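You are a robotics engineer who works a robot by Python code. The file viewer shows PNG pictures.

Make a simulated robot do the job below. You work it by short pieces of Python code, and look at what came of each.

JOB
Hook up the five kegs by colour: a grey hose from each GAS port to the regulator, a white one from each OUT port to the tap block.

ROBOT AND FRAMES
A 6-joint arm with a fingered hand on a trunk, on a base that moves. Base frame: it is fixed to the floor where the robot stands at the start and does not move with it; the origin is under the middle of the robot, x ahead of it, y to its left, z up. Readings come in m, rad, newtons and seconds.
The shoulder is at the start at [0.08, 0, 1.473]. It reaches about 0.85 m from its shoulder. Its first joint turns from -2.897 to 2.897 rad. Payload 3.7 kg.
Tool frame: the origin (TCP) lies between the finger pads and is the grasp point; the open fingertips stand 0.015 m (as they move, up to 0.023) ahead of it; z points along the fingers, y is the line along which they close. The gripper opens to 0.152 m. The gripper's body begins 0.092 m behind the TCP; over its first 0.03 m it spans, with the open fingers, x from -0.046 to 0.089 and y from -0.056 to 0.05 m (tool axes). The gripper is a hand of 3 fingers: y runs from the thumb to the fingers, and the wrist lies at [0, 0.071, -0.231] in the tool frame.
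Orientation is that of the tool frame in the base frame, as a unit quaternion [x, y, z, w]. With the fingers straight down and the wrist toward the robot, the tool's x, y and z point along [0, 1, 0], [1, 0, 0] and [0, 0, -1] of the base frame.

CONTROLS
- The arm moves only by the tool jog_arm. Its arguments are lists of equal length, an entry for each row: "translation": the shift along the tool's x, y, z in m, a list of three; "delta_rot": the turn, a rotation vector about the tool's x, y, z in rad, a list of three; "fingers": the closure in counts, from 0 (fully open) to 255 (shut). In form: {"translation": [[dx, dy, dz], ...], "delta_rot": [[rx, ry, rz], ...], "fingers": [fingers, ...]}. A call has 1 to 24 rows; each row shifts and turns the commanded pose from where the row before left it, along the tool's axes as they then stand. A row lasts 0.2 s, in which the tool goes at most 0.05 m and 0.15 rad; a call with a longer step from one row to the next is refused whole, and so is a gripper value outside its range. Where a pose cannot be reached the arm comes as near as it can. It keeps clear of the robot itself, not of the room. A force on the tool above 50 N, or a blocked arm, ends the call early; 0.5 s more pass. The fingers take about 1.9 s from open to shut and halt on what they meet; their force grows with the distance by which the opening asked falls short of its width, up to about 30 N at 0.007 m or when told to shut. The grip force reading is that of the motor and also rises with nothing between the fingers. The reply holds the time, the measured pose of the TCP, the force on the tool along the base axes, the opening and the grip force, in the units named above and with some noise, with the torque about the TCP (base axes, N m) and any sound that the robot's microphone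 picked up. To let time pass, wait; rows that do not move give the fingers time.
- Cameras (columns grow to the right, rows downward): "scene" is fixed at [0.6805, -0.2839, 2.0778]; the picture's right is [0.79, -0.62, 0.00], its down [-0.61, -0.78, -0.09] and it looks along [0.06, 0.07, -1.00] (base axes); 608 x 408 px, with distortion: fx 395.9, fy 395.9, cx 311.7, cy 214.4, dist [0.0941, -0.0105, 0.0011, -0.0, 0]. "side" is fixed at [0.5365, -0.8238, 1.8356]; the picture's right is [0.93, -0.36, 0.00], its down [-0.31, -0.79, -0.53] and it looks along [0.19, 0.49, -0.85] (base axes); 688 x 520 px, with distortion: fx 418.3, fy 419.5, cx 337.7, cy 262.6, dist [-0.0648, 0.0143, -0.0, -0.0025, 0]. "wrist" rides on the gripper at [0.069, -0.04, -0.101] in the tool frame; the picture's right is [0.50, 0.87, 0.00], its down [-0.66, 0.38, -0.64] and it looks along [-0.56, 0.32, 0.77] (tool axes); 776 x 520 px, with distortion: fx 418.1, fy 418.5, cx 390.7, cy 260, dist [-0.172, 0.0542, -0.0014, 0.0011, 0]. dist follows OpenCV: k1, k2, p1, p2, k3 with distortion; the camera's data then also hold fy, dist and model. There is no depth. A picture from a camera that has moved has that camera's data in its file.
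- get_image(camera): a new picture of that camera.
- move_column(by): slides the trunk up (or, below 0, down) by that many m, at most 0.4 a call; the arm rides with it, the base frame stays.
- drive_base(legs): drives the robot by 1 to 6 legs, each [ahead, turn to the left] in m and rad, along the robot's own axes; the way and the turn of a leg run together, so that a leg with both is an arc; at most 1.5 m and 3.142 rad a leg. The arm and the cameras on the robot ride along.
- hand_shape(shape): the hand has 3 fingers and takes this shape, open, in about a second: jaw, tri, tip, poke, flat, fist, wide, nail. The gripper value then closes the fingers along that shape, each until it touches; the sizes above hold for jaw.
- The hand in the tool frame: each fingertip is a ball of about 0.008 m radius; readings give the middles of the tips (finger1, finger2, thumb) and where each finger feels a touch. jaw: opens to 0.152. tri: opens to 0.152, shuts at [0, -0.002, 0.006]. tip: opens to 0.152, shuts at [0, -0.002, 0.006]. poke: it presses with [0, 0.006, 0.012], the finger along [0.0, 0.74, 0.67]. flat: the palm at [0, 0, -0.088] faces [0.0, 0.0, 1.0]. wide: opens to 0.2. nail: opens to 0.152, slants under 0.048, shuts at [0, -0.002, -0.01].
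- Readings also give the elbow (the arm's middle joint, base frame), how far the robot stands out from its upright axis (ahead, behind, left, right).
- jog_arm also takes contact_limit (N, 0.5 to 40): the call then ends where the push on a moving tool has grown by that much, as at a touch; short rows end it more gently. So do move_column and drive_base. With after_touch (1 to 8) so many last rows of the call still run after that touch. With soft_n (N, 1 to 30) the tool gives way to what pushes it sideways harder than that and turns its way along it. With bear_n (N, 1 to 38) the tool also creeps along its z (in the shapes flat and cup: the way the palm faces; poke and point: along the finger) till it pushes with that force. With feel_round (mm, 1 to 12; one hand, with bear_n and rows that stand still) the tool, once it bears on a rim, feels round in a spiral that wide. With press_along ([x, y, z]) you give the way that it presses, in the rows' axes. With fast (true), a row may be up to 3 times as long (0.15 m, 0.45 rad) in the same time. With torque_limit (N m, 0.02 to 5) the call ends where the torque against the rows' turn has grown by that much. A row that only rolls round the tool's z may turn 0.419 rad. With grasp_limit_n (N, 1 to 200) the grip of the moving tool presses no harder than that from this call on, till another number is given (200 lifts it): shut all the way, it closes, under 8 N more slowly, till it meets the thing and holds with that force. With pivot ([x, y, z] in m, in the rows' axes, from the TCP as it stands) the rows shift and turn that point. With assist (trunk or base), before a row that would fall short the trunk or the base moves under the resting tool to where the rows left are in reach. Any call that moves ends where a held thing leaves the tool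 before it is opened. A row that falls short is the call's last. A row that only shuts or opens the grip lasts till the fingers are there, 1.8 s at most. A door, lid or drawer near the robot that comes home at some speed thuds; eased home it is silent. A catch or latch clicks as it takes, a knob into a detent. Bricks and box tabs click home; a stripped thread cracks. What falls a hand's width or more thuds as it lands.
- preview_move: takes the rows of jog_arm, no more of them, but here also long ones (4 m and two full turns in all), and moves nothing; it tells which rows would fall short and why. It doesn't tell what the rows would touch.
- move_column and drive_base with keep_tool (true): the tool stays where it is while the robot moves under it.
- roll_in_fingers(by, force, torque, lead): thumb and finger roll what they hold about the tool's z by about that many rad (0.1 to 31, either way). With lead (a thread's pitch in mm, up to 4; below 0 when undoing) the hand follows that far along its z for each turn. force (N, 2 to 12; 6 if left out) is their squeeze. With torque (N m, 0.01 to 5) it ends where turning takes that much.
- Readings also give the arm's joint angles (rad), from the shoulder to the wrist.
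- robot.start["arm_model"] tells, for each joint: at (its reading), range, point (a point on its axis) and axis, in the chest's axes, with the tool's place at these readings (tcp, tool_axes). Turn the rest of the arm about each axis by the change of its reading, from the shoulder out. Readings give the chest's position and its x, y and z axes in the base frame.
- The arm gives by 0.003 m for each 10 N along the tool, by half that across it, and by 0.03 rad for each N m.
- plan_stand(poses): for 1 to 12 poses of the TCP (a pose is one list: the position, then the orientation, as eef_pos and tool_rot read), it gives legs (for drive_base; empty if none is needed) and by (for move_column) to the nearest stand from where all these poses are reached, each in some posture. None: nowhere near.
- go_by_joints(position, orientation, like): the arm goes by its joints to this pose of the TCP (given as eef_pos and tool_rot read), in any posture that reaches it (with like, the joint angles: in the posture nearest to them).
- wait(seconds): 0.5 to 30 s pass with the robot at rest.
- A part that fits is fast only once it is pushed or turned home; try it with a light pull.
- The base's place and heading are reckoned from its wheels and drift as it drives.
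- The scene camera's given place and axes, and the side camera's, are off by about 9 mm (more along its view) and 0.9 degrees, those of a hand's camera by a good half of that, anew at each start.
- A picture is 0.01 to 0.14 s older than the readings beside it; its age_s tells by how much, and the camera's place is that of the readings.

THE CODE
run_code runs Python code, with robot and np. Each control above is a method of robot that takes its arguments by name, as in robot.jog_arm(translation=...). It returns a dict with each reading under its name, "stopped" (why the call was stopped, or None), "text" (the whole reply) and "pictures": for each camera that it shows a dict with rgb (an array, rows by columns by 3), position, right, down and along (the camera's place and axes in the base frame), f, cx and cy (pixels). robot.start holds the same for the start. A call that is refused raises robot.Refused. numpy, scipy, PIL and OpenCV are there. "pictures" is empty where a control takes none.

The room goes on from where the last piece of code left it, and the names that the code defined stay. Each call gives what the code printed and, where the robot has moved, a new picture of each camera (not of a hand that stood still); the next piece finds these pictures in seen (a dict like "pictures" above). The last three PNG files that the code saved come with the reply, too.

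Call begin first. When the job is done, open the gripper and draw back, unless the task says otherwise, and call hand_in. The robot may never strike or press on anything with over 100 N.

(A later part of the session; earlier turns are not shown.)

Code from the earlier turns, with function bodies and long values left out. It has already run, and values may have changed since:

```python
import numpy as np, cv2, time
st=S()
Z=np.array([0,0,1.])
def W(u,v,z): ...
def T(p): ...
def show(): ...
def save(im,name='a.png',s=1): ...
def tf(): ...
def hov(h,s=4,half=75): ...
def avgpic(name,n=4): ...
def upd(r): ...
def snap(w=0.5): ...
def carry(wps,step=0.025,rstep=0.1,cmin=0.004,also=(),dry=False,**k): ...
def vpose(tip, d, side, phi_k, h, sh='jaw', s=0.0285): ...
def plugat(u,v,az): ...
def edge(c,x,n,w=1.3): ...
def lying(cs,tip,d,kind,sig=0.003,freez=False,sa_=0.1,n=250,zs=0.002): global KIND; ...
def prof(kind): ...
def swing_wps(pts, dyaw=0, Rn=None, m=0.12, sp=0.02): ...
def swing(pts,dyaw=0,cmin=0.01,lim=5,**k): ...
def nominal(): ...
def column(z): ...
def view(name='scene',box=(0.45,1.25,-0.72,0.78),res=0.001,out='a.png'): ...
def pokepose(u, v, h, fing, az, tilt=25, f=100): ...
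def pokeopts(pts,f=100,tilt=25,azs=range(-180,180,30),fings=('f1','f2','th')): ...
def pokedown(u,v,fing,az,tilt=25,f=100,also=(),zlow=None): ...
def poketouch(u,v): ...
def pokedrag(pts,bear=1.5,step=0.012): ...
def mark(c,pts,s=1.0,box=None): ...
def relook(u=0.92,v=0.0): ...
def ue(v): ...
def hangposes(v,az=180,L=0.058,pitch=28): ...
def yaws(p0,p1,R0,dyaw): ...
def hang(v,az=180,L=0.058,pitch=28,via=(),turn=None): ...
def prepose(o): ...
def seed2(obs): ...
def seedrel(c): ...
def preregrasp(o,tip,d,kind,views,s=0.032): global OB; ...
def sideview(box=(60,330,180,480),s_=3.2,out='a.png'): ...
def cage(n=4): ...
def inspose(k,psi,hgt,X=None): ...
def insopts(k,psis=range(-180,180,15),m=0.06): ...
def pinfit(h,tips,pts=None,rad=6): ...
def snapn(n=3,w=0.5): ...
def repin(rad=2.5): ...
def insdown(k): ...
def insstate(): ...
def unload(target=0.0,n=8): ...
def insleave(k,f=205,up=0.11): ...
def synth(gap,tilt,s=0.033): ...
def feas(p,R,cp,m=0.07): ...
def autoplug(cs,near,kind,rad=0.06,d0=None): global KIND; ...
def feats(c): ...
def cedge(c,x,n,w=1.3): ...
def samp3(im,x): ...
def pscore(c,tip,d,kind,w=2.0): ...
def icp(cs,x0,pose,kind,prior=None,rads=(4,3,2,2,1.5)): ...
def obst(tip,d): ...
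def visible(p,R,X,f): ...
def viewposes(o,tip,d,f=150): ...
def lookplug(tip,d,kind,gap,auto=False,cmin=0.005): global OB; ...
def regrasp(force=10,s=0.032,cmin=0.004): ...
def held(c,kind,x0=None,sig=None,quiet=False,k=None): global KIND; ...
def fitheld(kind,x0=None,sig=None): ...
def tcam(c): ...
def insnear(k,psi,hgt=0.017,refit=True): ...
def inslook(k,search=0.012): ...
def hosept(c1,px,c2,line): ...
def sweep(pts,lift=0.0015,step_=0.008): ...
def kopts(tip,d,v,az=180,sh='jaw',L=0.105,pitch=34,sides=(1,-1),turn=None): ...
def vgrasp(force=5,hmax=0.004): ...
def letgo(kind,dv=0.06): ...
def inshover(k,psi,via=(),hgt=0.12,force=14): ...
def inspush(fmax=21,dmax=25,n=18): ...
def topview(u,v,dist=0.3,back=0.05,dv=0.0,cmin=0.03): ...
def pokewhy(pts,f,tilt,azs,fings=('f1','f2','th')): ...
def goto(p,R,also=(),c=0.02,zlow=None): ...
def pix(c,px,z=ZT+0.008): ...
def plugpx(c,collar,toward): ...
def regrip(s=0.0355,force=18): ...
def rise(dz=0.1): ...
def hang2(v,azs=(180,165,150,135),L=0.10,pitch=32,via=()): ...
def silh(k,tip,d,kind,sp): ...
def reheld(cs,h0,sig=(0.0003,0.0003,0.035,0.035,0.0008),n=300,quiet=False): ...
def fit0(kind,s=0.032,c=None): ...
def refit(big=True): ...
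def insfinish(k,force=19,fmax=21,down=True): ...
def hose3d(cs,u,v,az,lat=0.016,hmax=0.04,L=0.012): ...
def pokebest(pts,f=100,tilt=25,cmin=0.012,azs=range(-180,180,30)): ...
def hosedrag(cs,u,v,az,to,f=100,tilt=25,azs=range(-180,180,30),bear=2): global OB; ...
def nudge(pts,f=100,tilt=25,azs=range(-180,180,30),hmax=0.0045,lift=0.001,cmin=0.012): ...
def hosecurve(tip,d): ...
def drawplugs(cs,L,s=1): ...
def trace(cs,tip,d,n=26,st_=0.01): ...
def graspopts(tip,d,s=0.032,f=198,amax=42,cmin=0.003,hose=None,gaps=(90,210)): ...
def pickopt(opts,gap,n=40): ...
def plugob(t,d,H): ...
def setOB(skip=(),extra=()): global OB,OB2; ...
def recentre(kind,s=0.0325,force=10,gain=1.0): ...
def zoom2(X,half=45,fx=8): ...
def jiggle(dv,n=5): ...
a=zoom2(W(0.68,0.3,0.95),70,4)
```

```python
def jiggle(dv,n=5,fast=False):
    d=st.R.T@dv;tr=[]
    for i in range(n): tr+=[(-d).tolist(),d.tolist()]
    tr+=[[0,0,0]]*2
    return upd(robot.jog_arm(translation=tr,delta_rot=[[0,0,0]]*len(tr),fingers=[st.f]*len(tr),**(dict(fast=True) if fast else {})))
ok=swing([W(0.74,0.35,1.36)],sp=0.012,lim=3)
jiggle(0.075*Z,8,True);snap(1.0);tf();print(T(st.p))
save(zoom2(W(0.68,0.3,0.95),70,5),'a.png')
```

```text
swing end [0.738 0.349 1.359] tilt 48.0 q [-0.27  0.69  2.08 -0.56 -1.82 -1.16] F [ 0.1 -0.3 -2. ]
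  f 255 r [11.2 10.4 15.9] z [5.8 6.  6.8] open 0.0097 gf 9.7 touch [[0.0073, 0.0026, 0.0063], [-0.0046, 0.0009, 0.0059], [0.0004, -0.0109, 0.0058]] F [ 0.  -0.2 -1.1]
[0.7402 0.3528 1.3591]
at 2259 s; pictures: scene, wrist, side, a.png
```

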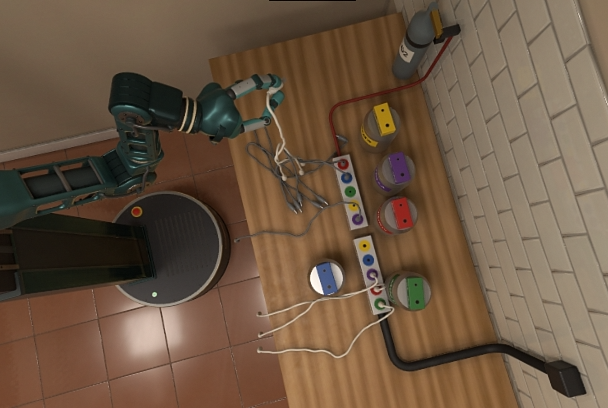

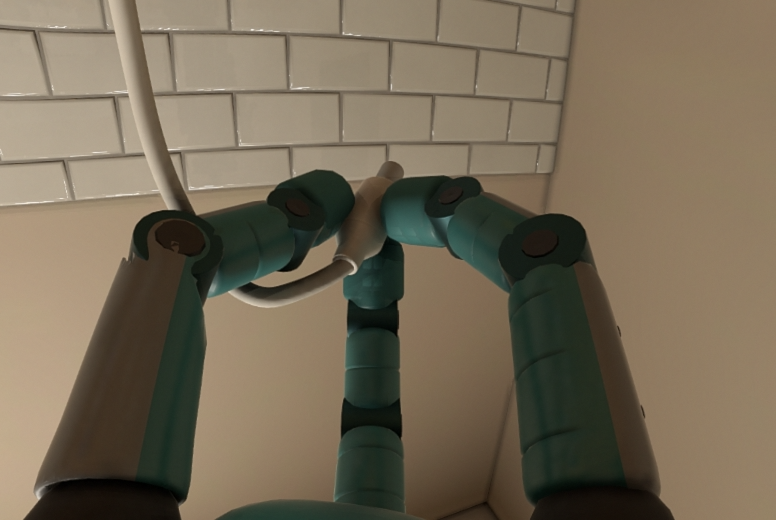

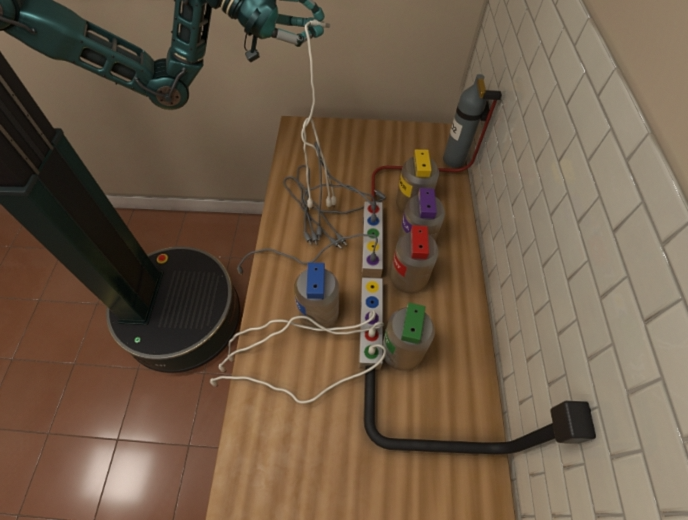

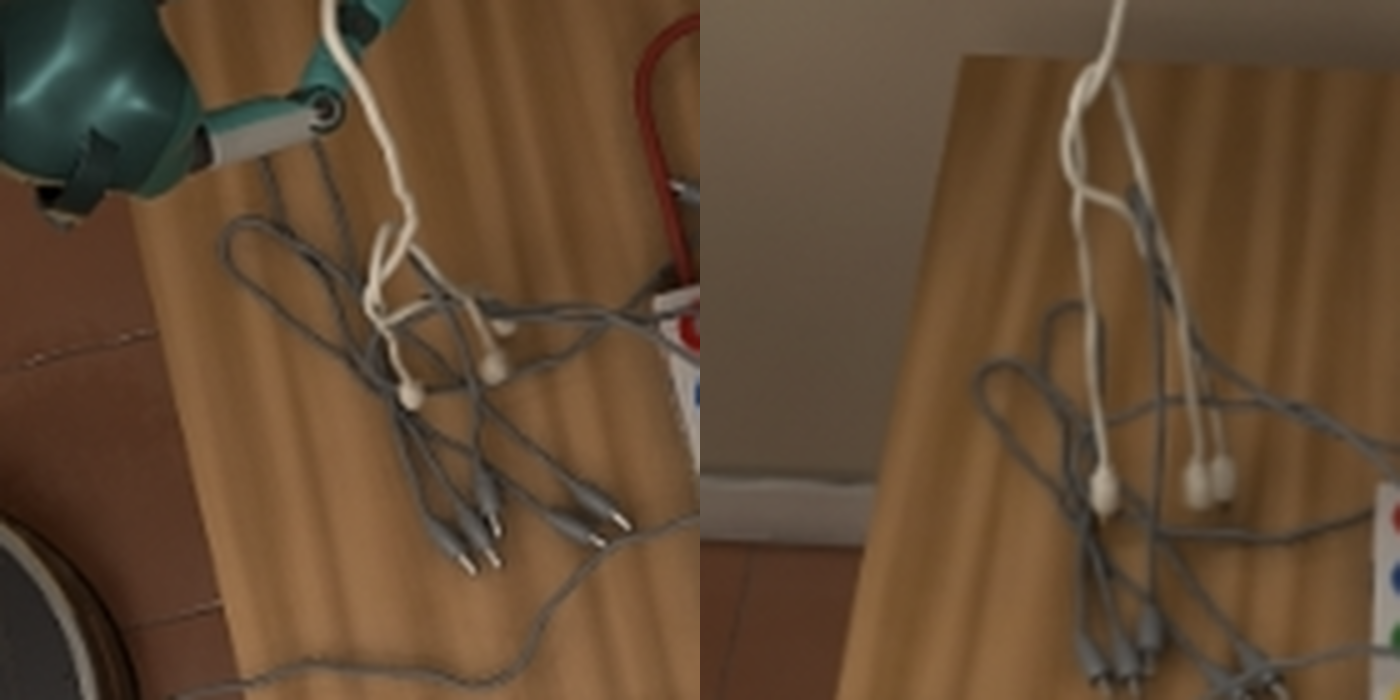

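```python
h=refit();save(hov(h),'c.png');print(cage())
a=avgpic('scene',8);b=avgpic('side',8)
A=cv2.resize(a['rgb'][125:200,255:330],None,fx=9,fy=9,interpolation=cv2.INTER_LANCZOS4)
B=cv2.resize(b['rgb'][100:175,275:350],None,fx=9,fy=9,interpolation=cv2.INTER_LANCZOS4)
save(np.hstack([A,B]),'a.png')
```

```text
reheld: sc 57.3 rms 0.52 n 113 pin 32 centre -0.1 -3.4 tilt 14.0 11.3 s 34.4 moved [ 0. -0. -0.]
cage centre [ 1.3 -3.2] R 7.6 gaps [144. 103. 113.] gf 9.4
144.34002852439897
at 2262 s; pictures: scene, wrist, side, c.png, a.png
```

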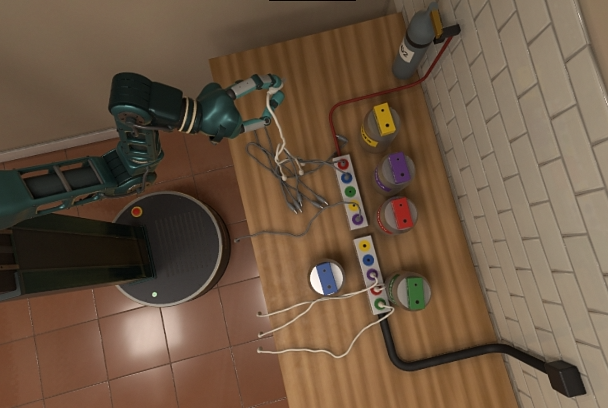

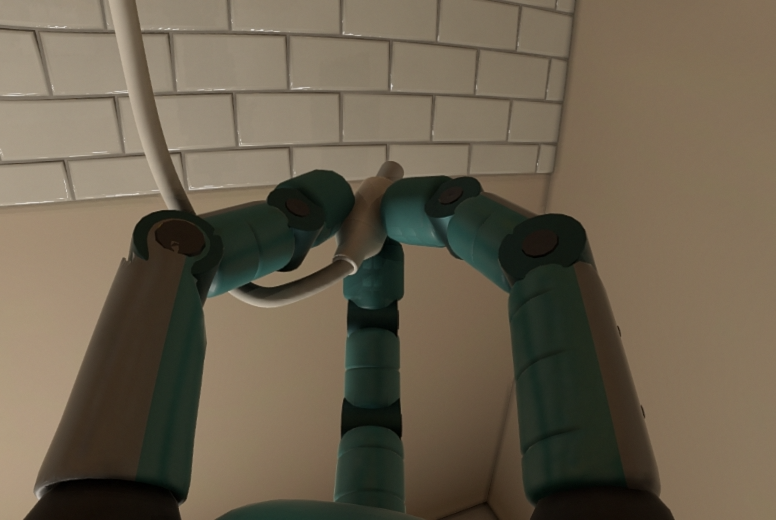

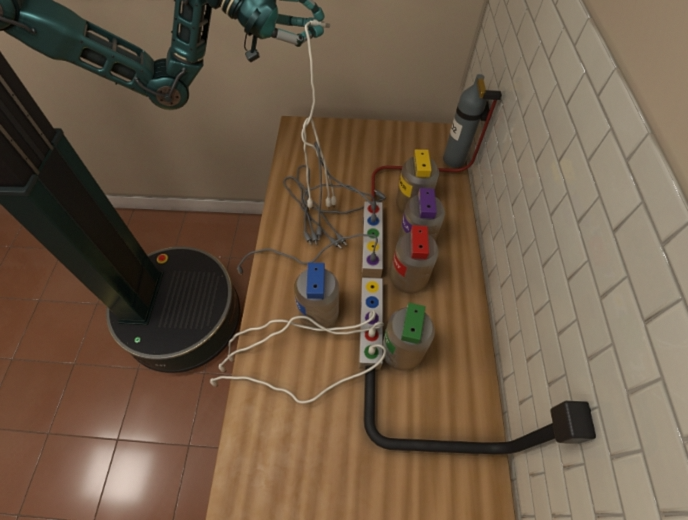

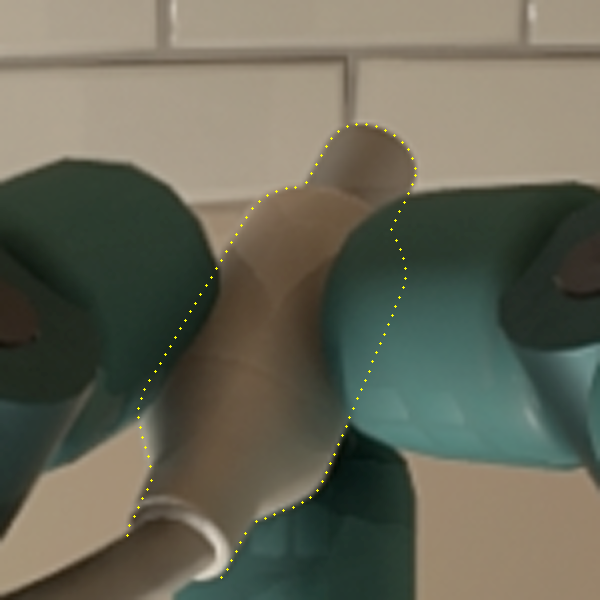

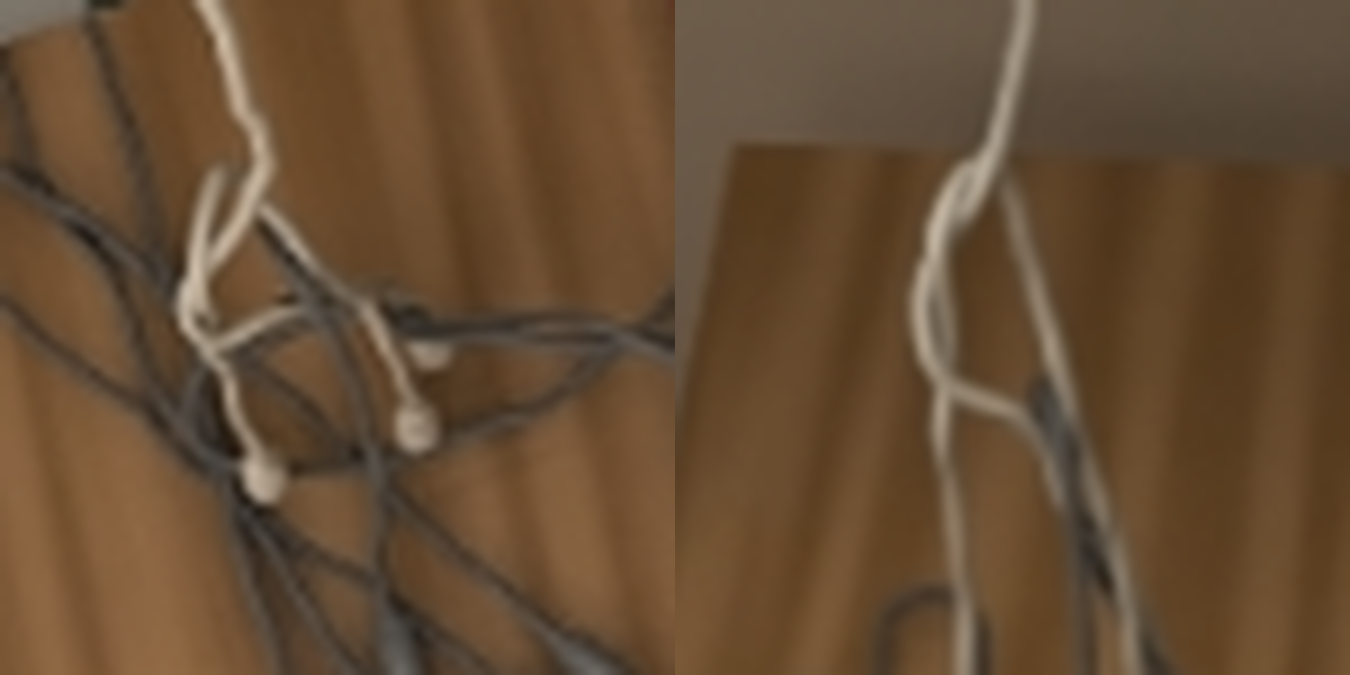

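```python
ok=swing([W(0.72,0.45,1.37),W(0.70,0.57,1.37)],sp=0.015,lim=3);snap(1.0);tf()
save(zoom2(W(0.70,0.45,0.95),75,4.5),'a.png')
```

```text
swing end [0.699 0.565 1.369] tilt 52.0 q [-0.67  0.78  1.88 -0.57 -1.86 -0.74] F [ 0.7 -0.  -1.2]
  f 255 r [11.2 10.4 15.9] z [5.8 6.  6.8] open 0.0101 gf 9.9 touch [[0.0057, 0.0017, 0.0059], [-0.0046, 0.001, 0.0064], [-0.0002, -0.011, 0.0059]] F [ 0.4 -0.3 -1.2]
at 2276 s; pictures: scene, wrist, side, a.png
```

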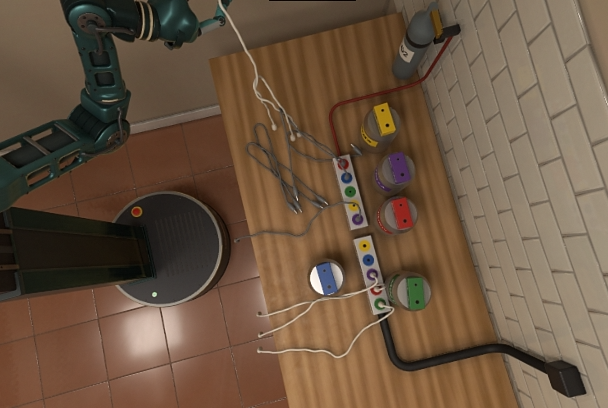

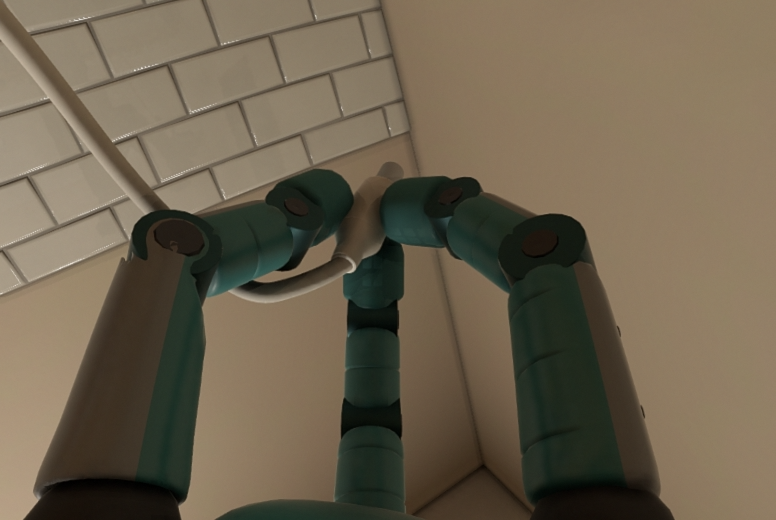

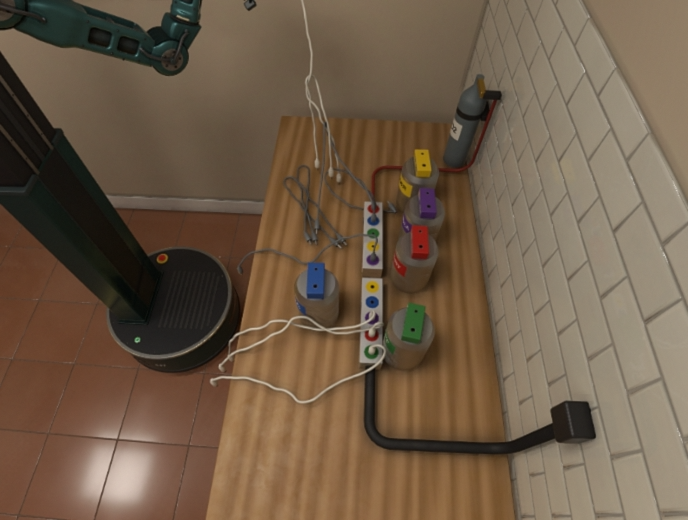

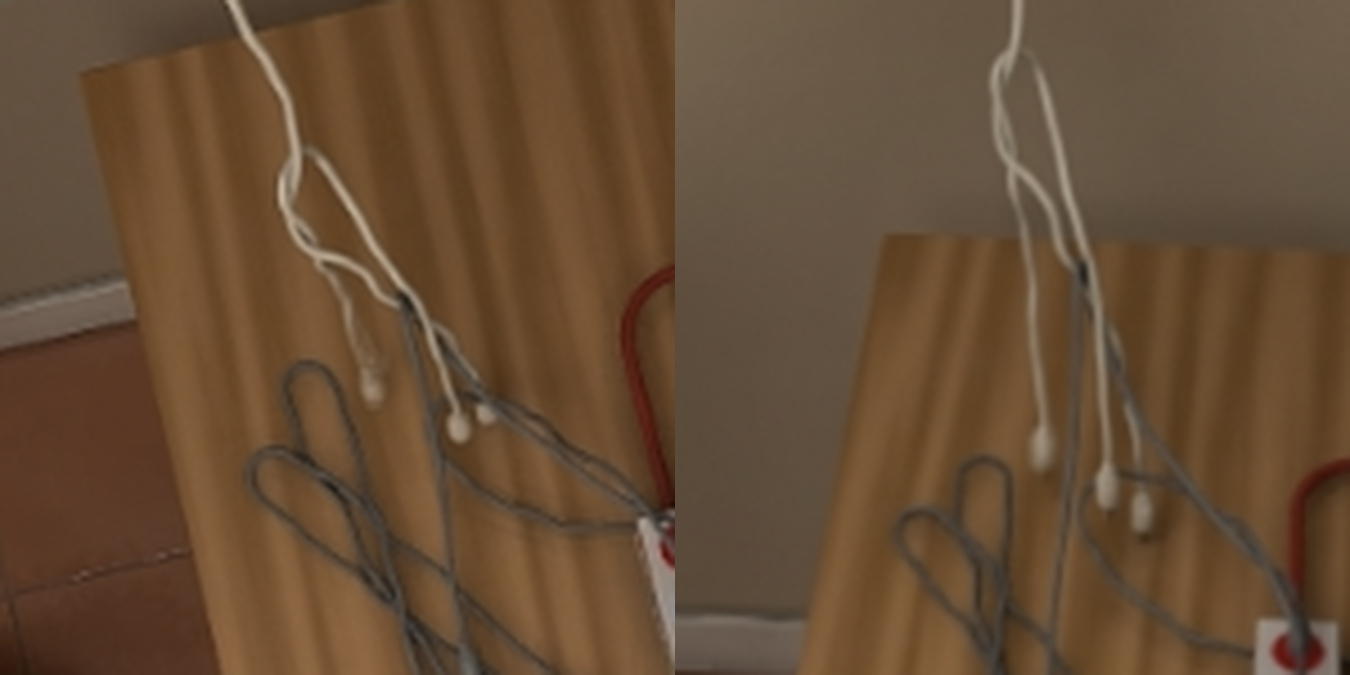

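```python
ok=swing([W(0.68,0.66,1.41)],sp=0.012,lim=2.5);snap(1.0);tf()
save(zoom2(W(0.70,0.5,0.95),75,4.5),'a.png')
```

```text
swing end [0.68  0.662 1.411] tilt 52.0 q [-0.82  0.96  1.66 -0.57 -1.87 -0.59] F [-0.2 -0.4 -1. ]
  f 255 r [10.9 10.4 17.6] z [4.5 6.  7.7] open 0.0102 gf 9.8 touch [[0.0062, 0.0022, 0.0069], [-0.0042, 0.0013, 0.0063], [0.0, -0.011, 0.0063]] F [ 0.  -0.4 -1.4]
at 2288 s; pictures: scene, wrist, side, a.png
```

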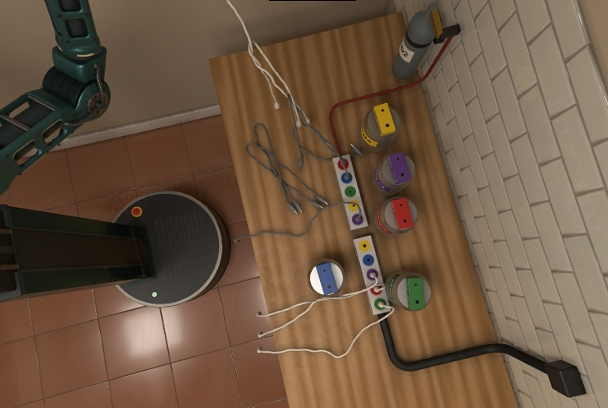

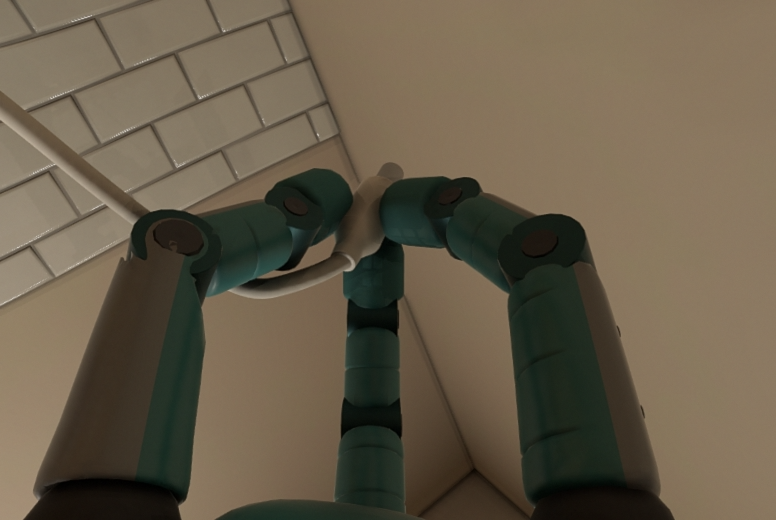

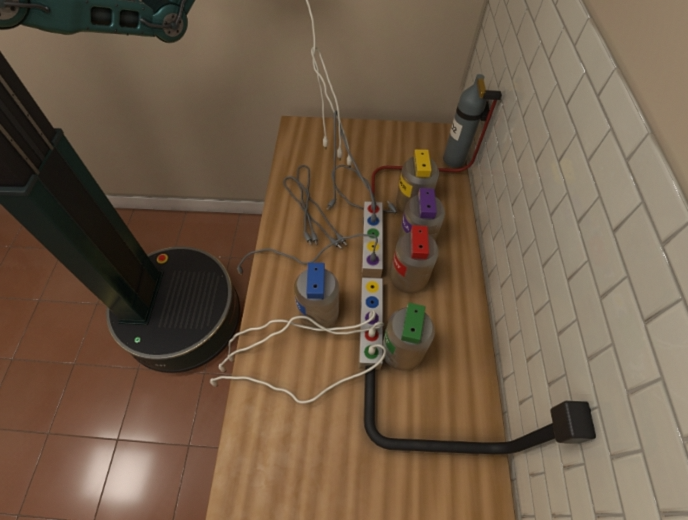

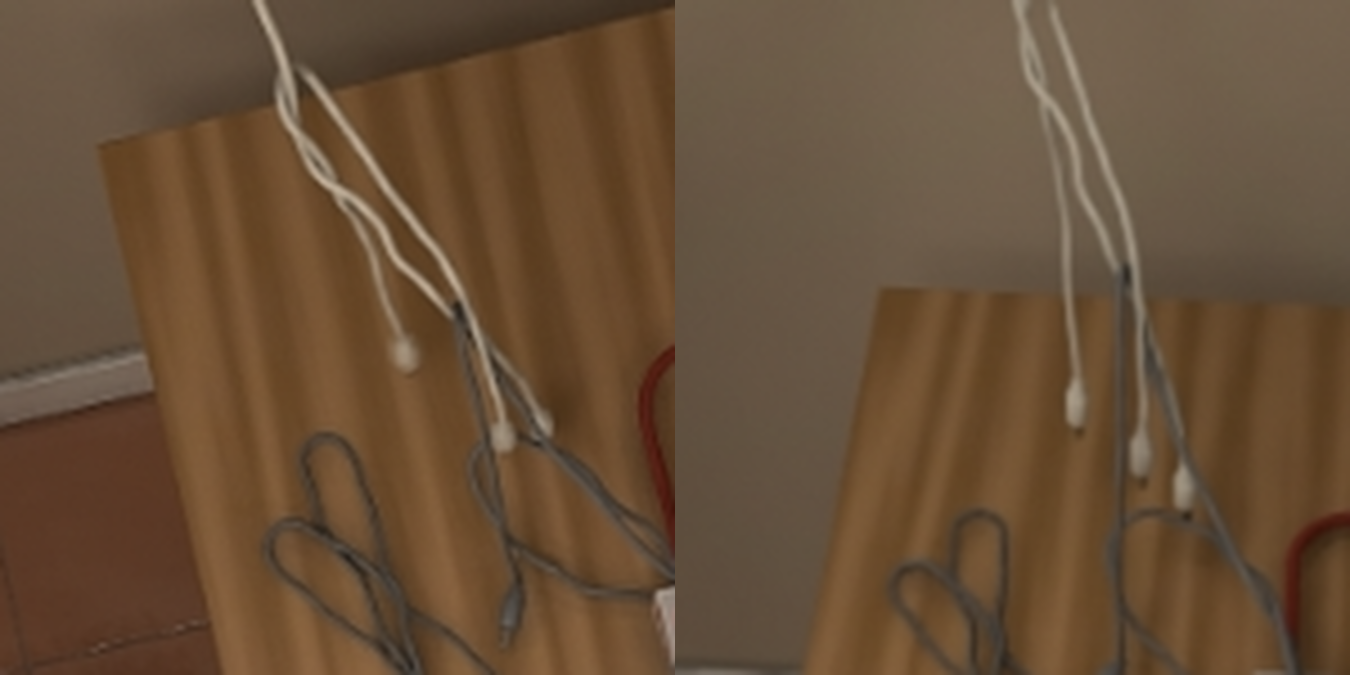

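```python
ok=swing([W(0.86,0.63,1.39),W(0.90,0.63,1.30),W(0.84,0.63,1.17)],sp=0.02,lim=None);tf();cage()
save(zoom2(W(0.80,0.55,0.9),75,4.5),'a.png')
```

```text
Traceback (most recent call last):
  File "code225", line 1, in <module>
    ok=swing([W(0.86,0.63,1.39),W(0.90,0.63,1.30),W(0.84,0.63,1.17)],sp=0.02,lim=None);tf();cage()
Exception: swing out of reach at [0.8952 0.63   1.3108]
at 2288 s; pictures: none, as the robot has not moved
```

```python
ok=swing([W(0.82,0.62,1.39),W(0.86,0.62,1.31),W(0.80,0.62,1.17)],sp=0.02,lim=None);tf();cage()
save(zoom2(W(0.80,0.55,0.9),75,4.5),'a.png')
```

```text
swing end [0.8   0.619 1.17 ] tilt 28.0 q [-0.62  1.15  0.48 -0.52 -1.32 -0.44] F [-0.5 -0.3 -0.1]
  f 255 r [11.7 10.4 17.3] z [4.4 6.  8.6] open 0.009 gf 7.2 touch [[0.0063, 0.0016, 0.0063], [-0.0046, 0.0011, 0.0057], [-0.0004, -0.0112, 0.006]] F [-0.5 -0.3 -0.1]
cage centre [ 0.8 -3.8] R 7.4 gaps [149.  89. 122.] gf 6.9
at 2299 s; pictures: scene, wrist, side, a.png
```

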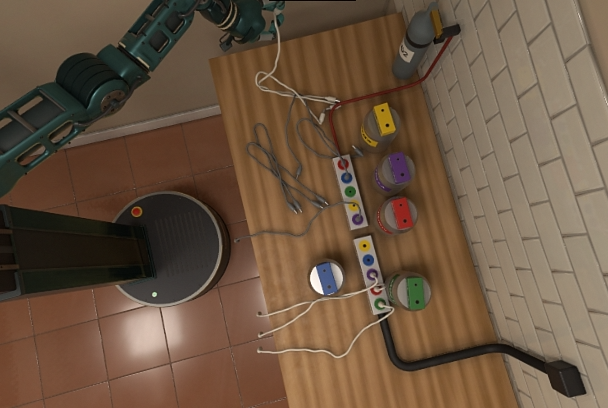

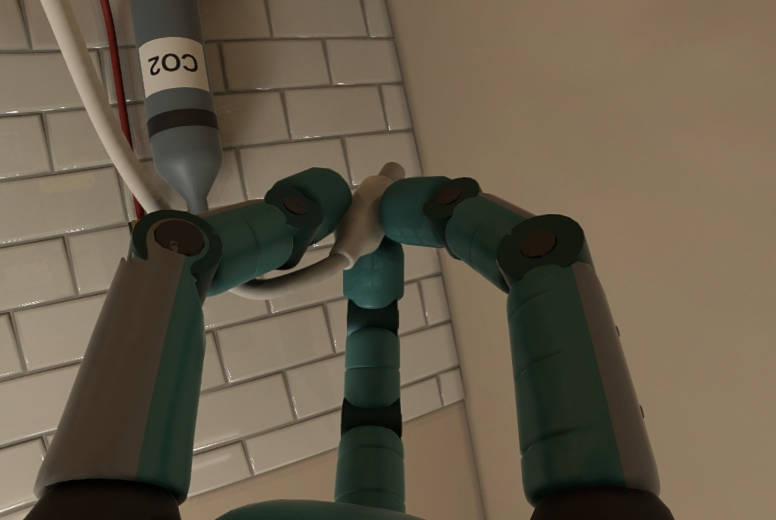

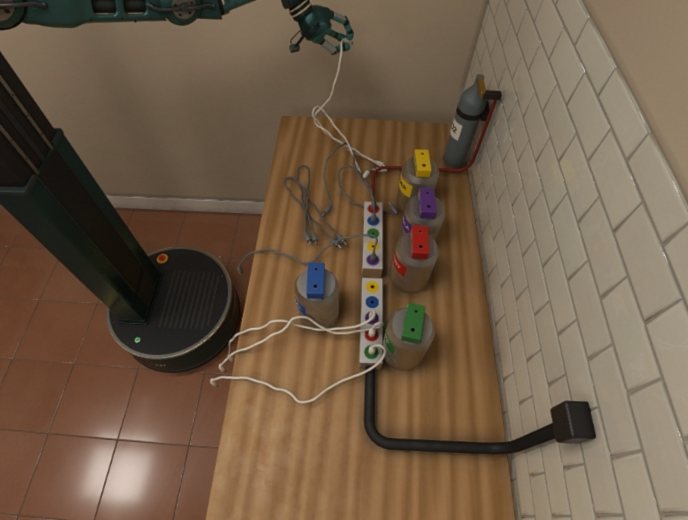

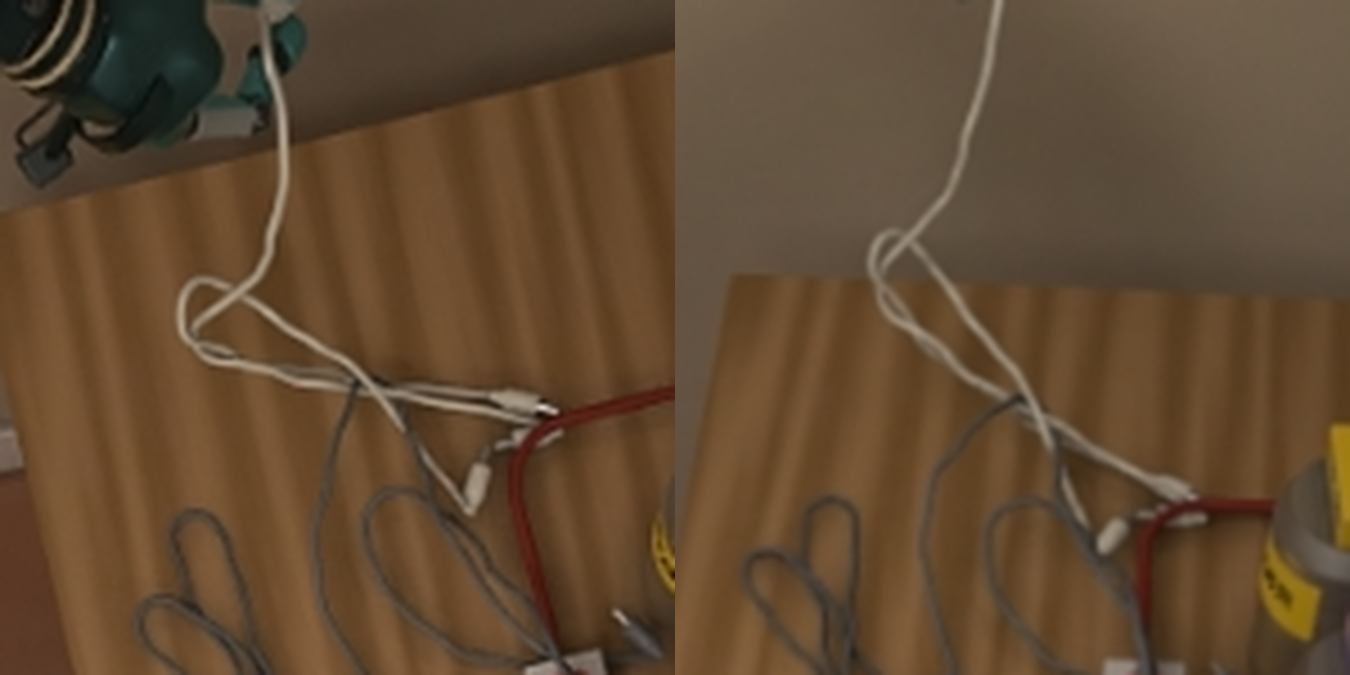

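```python
ok=swing([W(0.68,0.63,1.03),W(0.55,0.63,0.92)],sp=0.02,lim=3);tf();cage();show()
save(zoom2(W(0.72,0.55,0.8),75,4.5),'a.png')
```

```text
swing end [0.55  0.633 0.922] tilt 4.0 q [-0.92  0.74  0.58 -0.42 -1.54 -0.23] F [0.5 0.7 0.1]
  f 255 r [11.7 10.4 17.3] z [4.4 6.  8.6] open 0.009 gf 7.2 touch [[0.0062, 0.0019, 0.0077], [-0.0059, 0.0019, 0.0051], [-0.0001, -0.0105, 0.0075]] F [0.5 0.7 0.1]
cage centre [ 0.8 -3.5] R 7.5 gaps [138. 100. 122.] gf 7.5
uvz [0.5504 0.6326 0.9226] z-axis [ 0.4072  0.2484 -0.8789] y-axis [0.1642 0.9267 0.338 ] q [-0.922  0.745  0.576 -0.422 -1.539 -0.234] F [0.0, 0.9, 0.1] open 0.009 gf 7.5 chest [0.0811 0.2411 1.4729]
at 2320 s; pictures: scene, wrist, side, a.png
```

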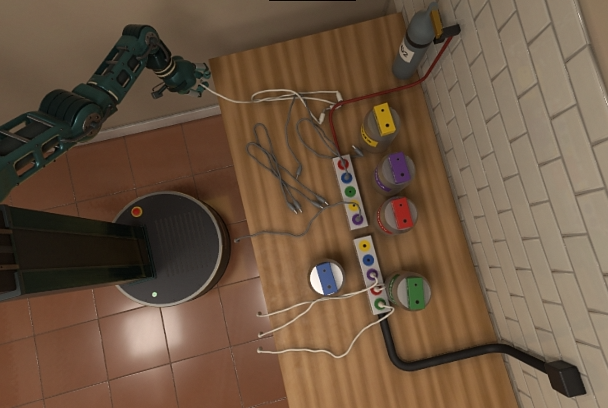

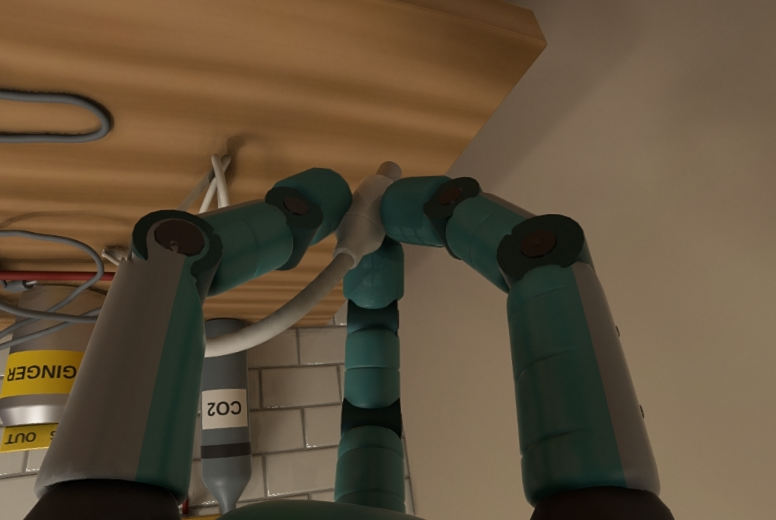

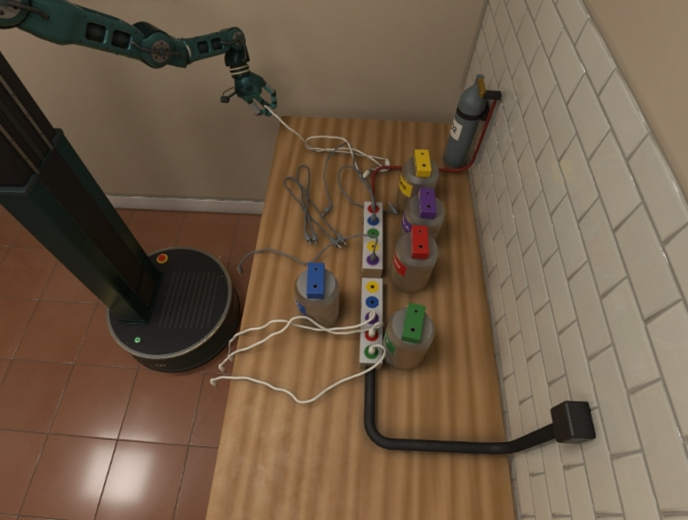

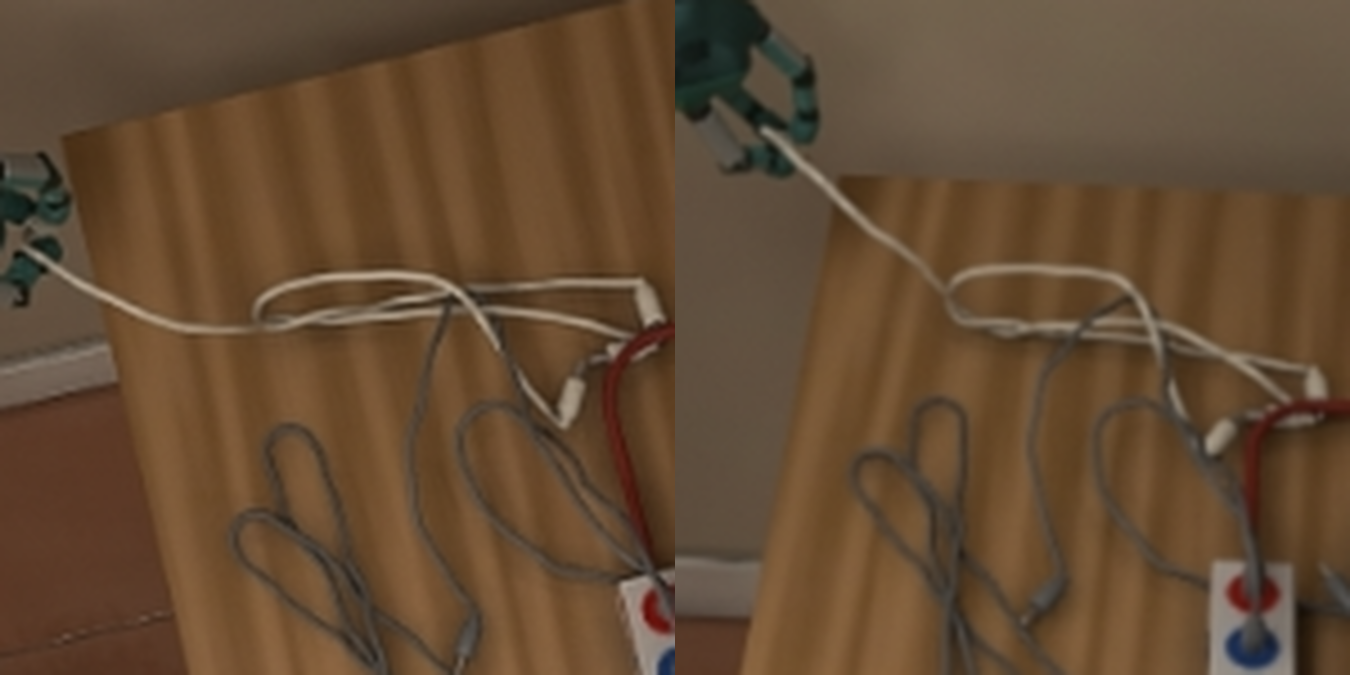

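```python
nominal();R=st.R.copy()
ok=carry([(W(0.44,0.62,0.86),R)],step=0.012,contact_limit=2.5);tf();cage();show()
save(zoom2(W(0.70,0.55,0.8),75,4.5),'a.png')
```

```text
f 255 r [11.7 10.4 17.3] z [4.4 6.  8.6] open 0.009 gf 6.9 touch [[0.006, 0.0026, 0.0076], [-0.0056, 0.0015, 0.0057], [0.0, -0.0116, 0.0071]] F [-0.5  0.6  0.9]
cage centre [ 1.1 -3.6] R 7.4 gaps [147.  93. 120.] gf 6.7
uvz [0.4381 0.6189 0.8586] z-axis [ 0.4054  0.2483 -0.8798] y-axis [0.1646 0.9268 0.3375] q [-1.108  0.475  0.84  -0.375 -1.602 -0.066] F [0.1, -0.3, -0.3] open 0.009 gf 6.7 chest [0.0811 0.2411 1.4729]
at 2330 s; pictures: scene, wrist, side, a.png
```

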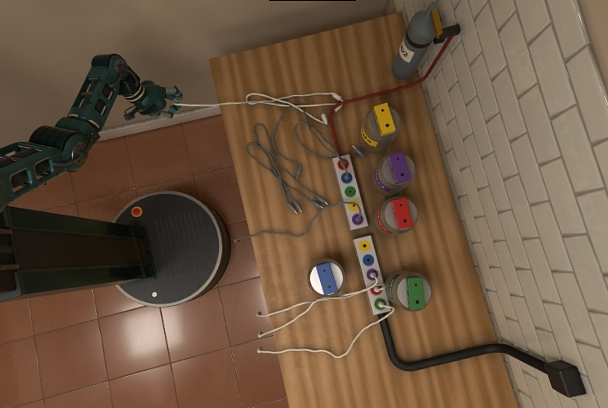

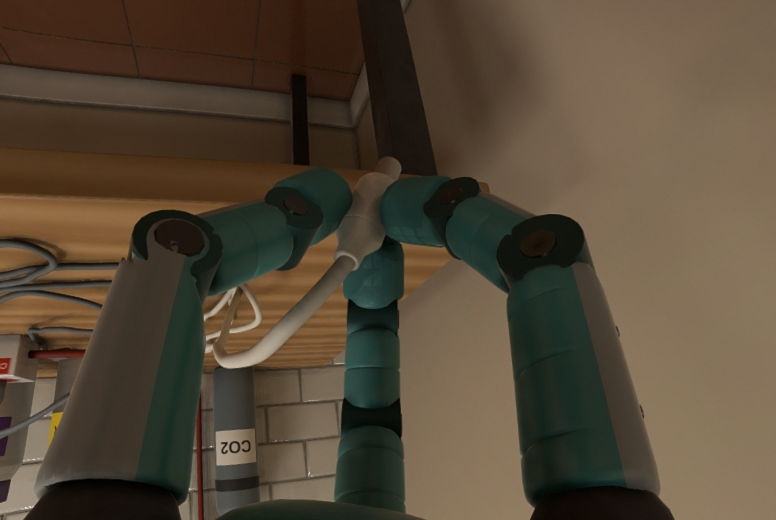

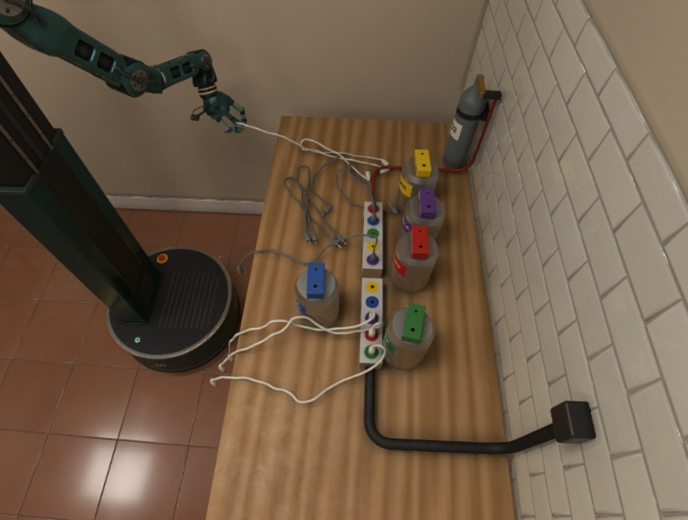

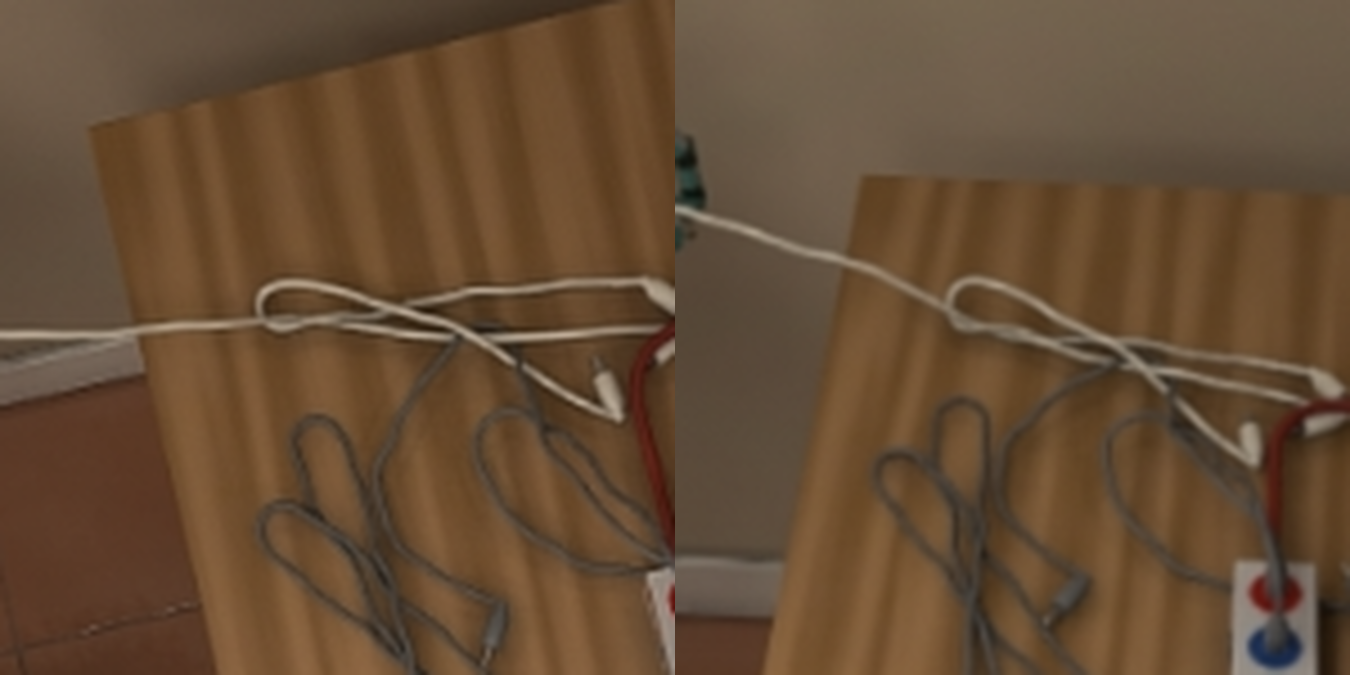

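```python
ok=carry([(W(0.35,0.62,0.83),R)],step=0.010,contact_limit=2.5);tf();cage();show()
save(zoom2(W(0.70,0.55,0.8),75,4.5),'a.png')
```

```text
f 255 r [11.7 10.4 17.3] z [4.4 6.  8.6] open 0.009 gf 6.9 touch [[0.0059, 0.0015, 0.0066], [-0.0051, 0.0012, 0.0056], [-0.0002, -0.011, 0.0073]] F [0.7 0.2 0. ]
cage centre [ 0.8 -3.5] R 7.4 gaps [145.  90. 124.] gf 7.0
uvz [0.3511 0.62   0.8302] z-axis [ 0.4054  0.2483 -0.8798] y-axis [0.1646 0.9268 0.3375] q [-1.307  0.393  0.864 -0.311 -1.611  0.133] F [0.9, 0.8, -0.9] open 0.0088 gf 7.0 chest [0.0825 0.2411 1.4731]
at 2339 s; pictures: scene, wrist, side, a.png
```

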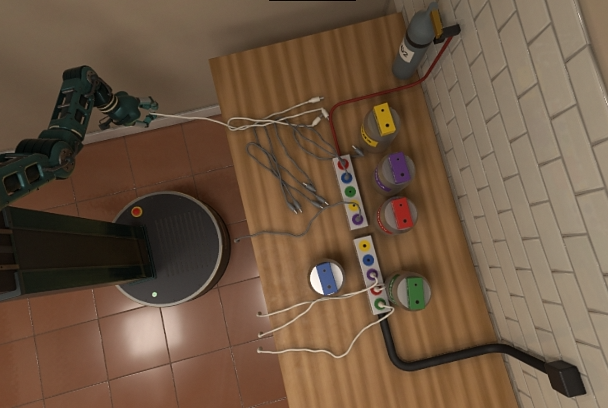

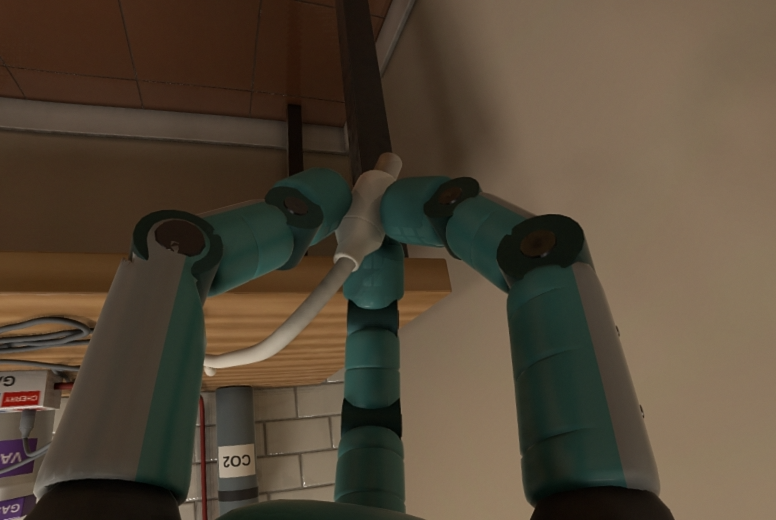

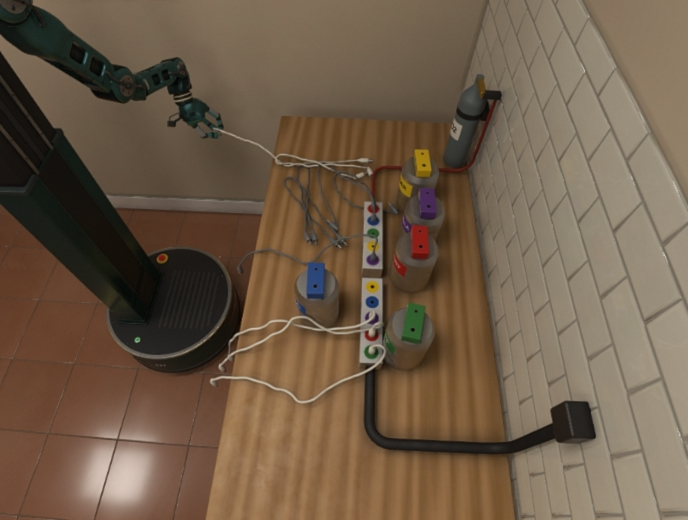

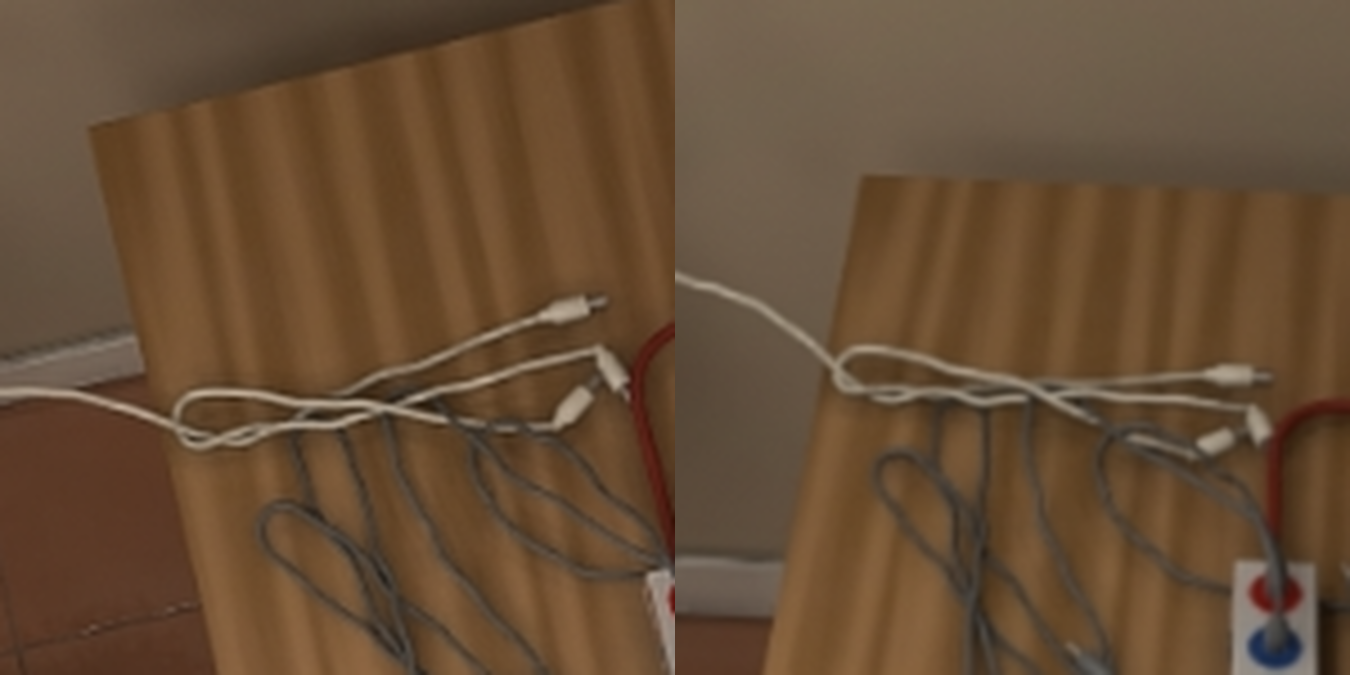

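```python
nominal()
ok=swing([W(0.50,0.63,0.98),W(0.66,0.66,1.10),W(0.79,0.68,1.12)],sp=0.02,lim=None);tf();cage()
save(zoom2(W(0.72,0.55,0.85),75,4.5),'a.png')
```

```text
Traceback (most recent call last):
  File "code230", line 2, in <module>
    ok=swing([W(0.50,0.63,0.98),W(0.66,0.66,1.10),W(0.79,0.68,1.12)],sp=0.02,lim=None);tf();cage()
Exception: swing out of reach at [0.79 0.68 1.12]
at 2339 s; pictures: none, as the robot has not moved
```

```python
ok=swing([W(0.50,0.63,0.98),W(0.66,0.66,1.10),W(0.76,0.67,1.14)],sp=0.02,lim=None);tf();cage()
save(zoom2(W(0.72,0.55,0.85),75,4.5),'a.png')
```

```text
swing end [0.76  0.669 1.14 ] tilt 28.0 q [-0.72  1.04  0.58 -0.52 -1.29 -0.32] F [-0.5 -0.1  0.1]
  f 255 r [11.7 10.2 17.2] z [4.4 5.6 7.4] open 0.0102 gf 7.1 touch [[0.0059, 0.0019, 0.0059], [-0.0048, 0.0003, 0.0053], [0.0003, -0.0116, 0.0063]] F [-0.5 -0.1  0.1]
cage centre [ 0.7 -3.6] R 7.5 gaps [143.  92. 125.] gf 7.0
at 2352 s; pictures: scene, wrist, side, a.png
```

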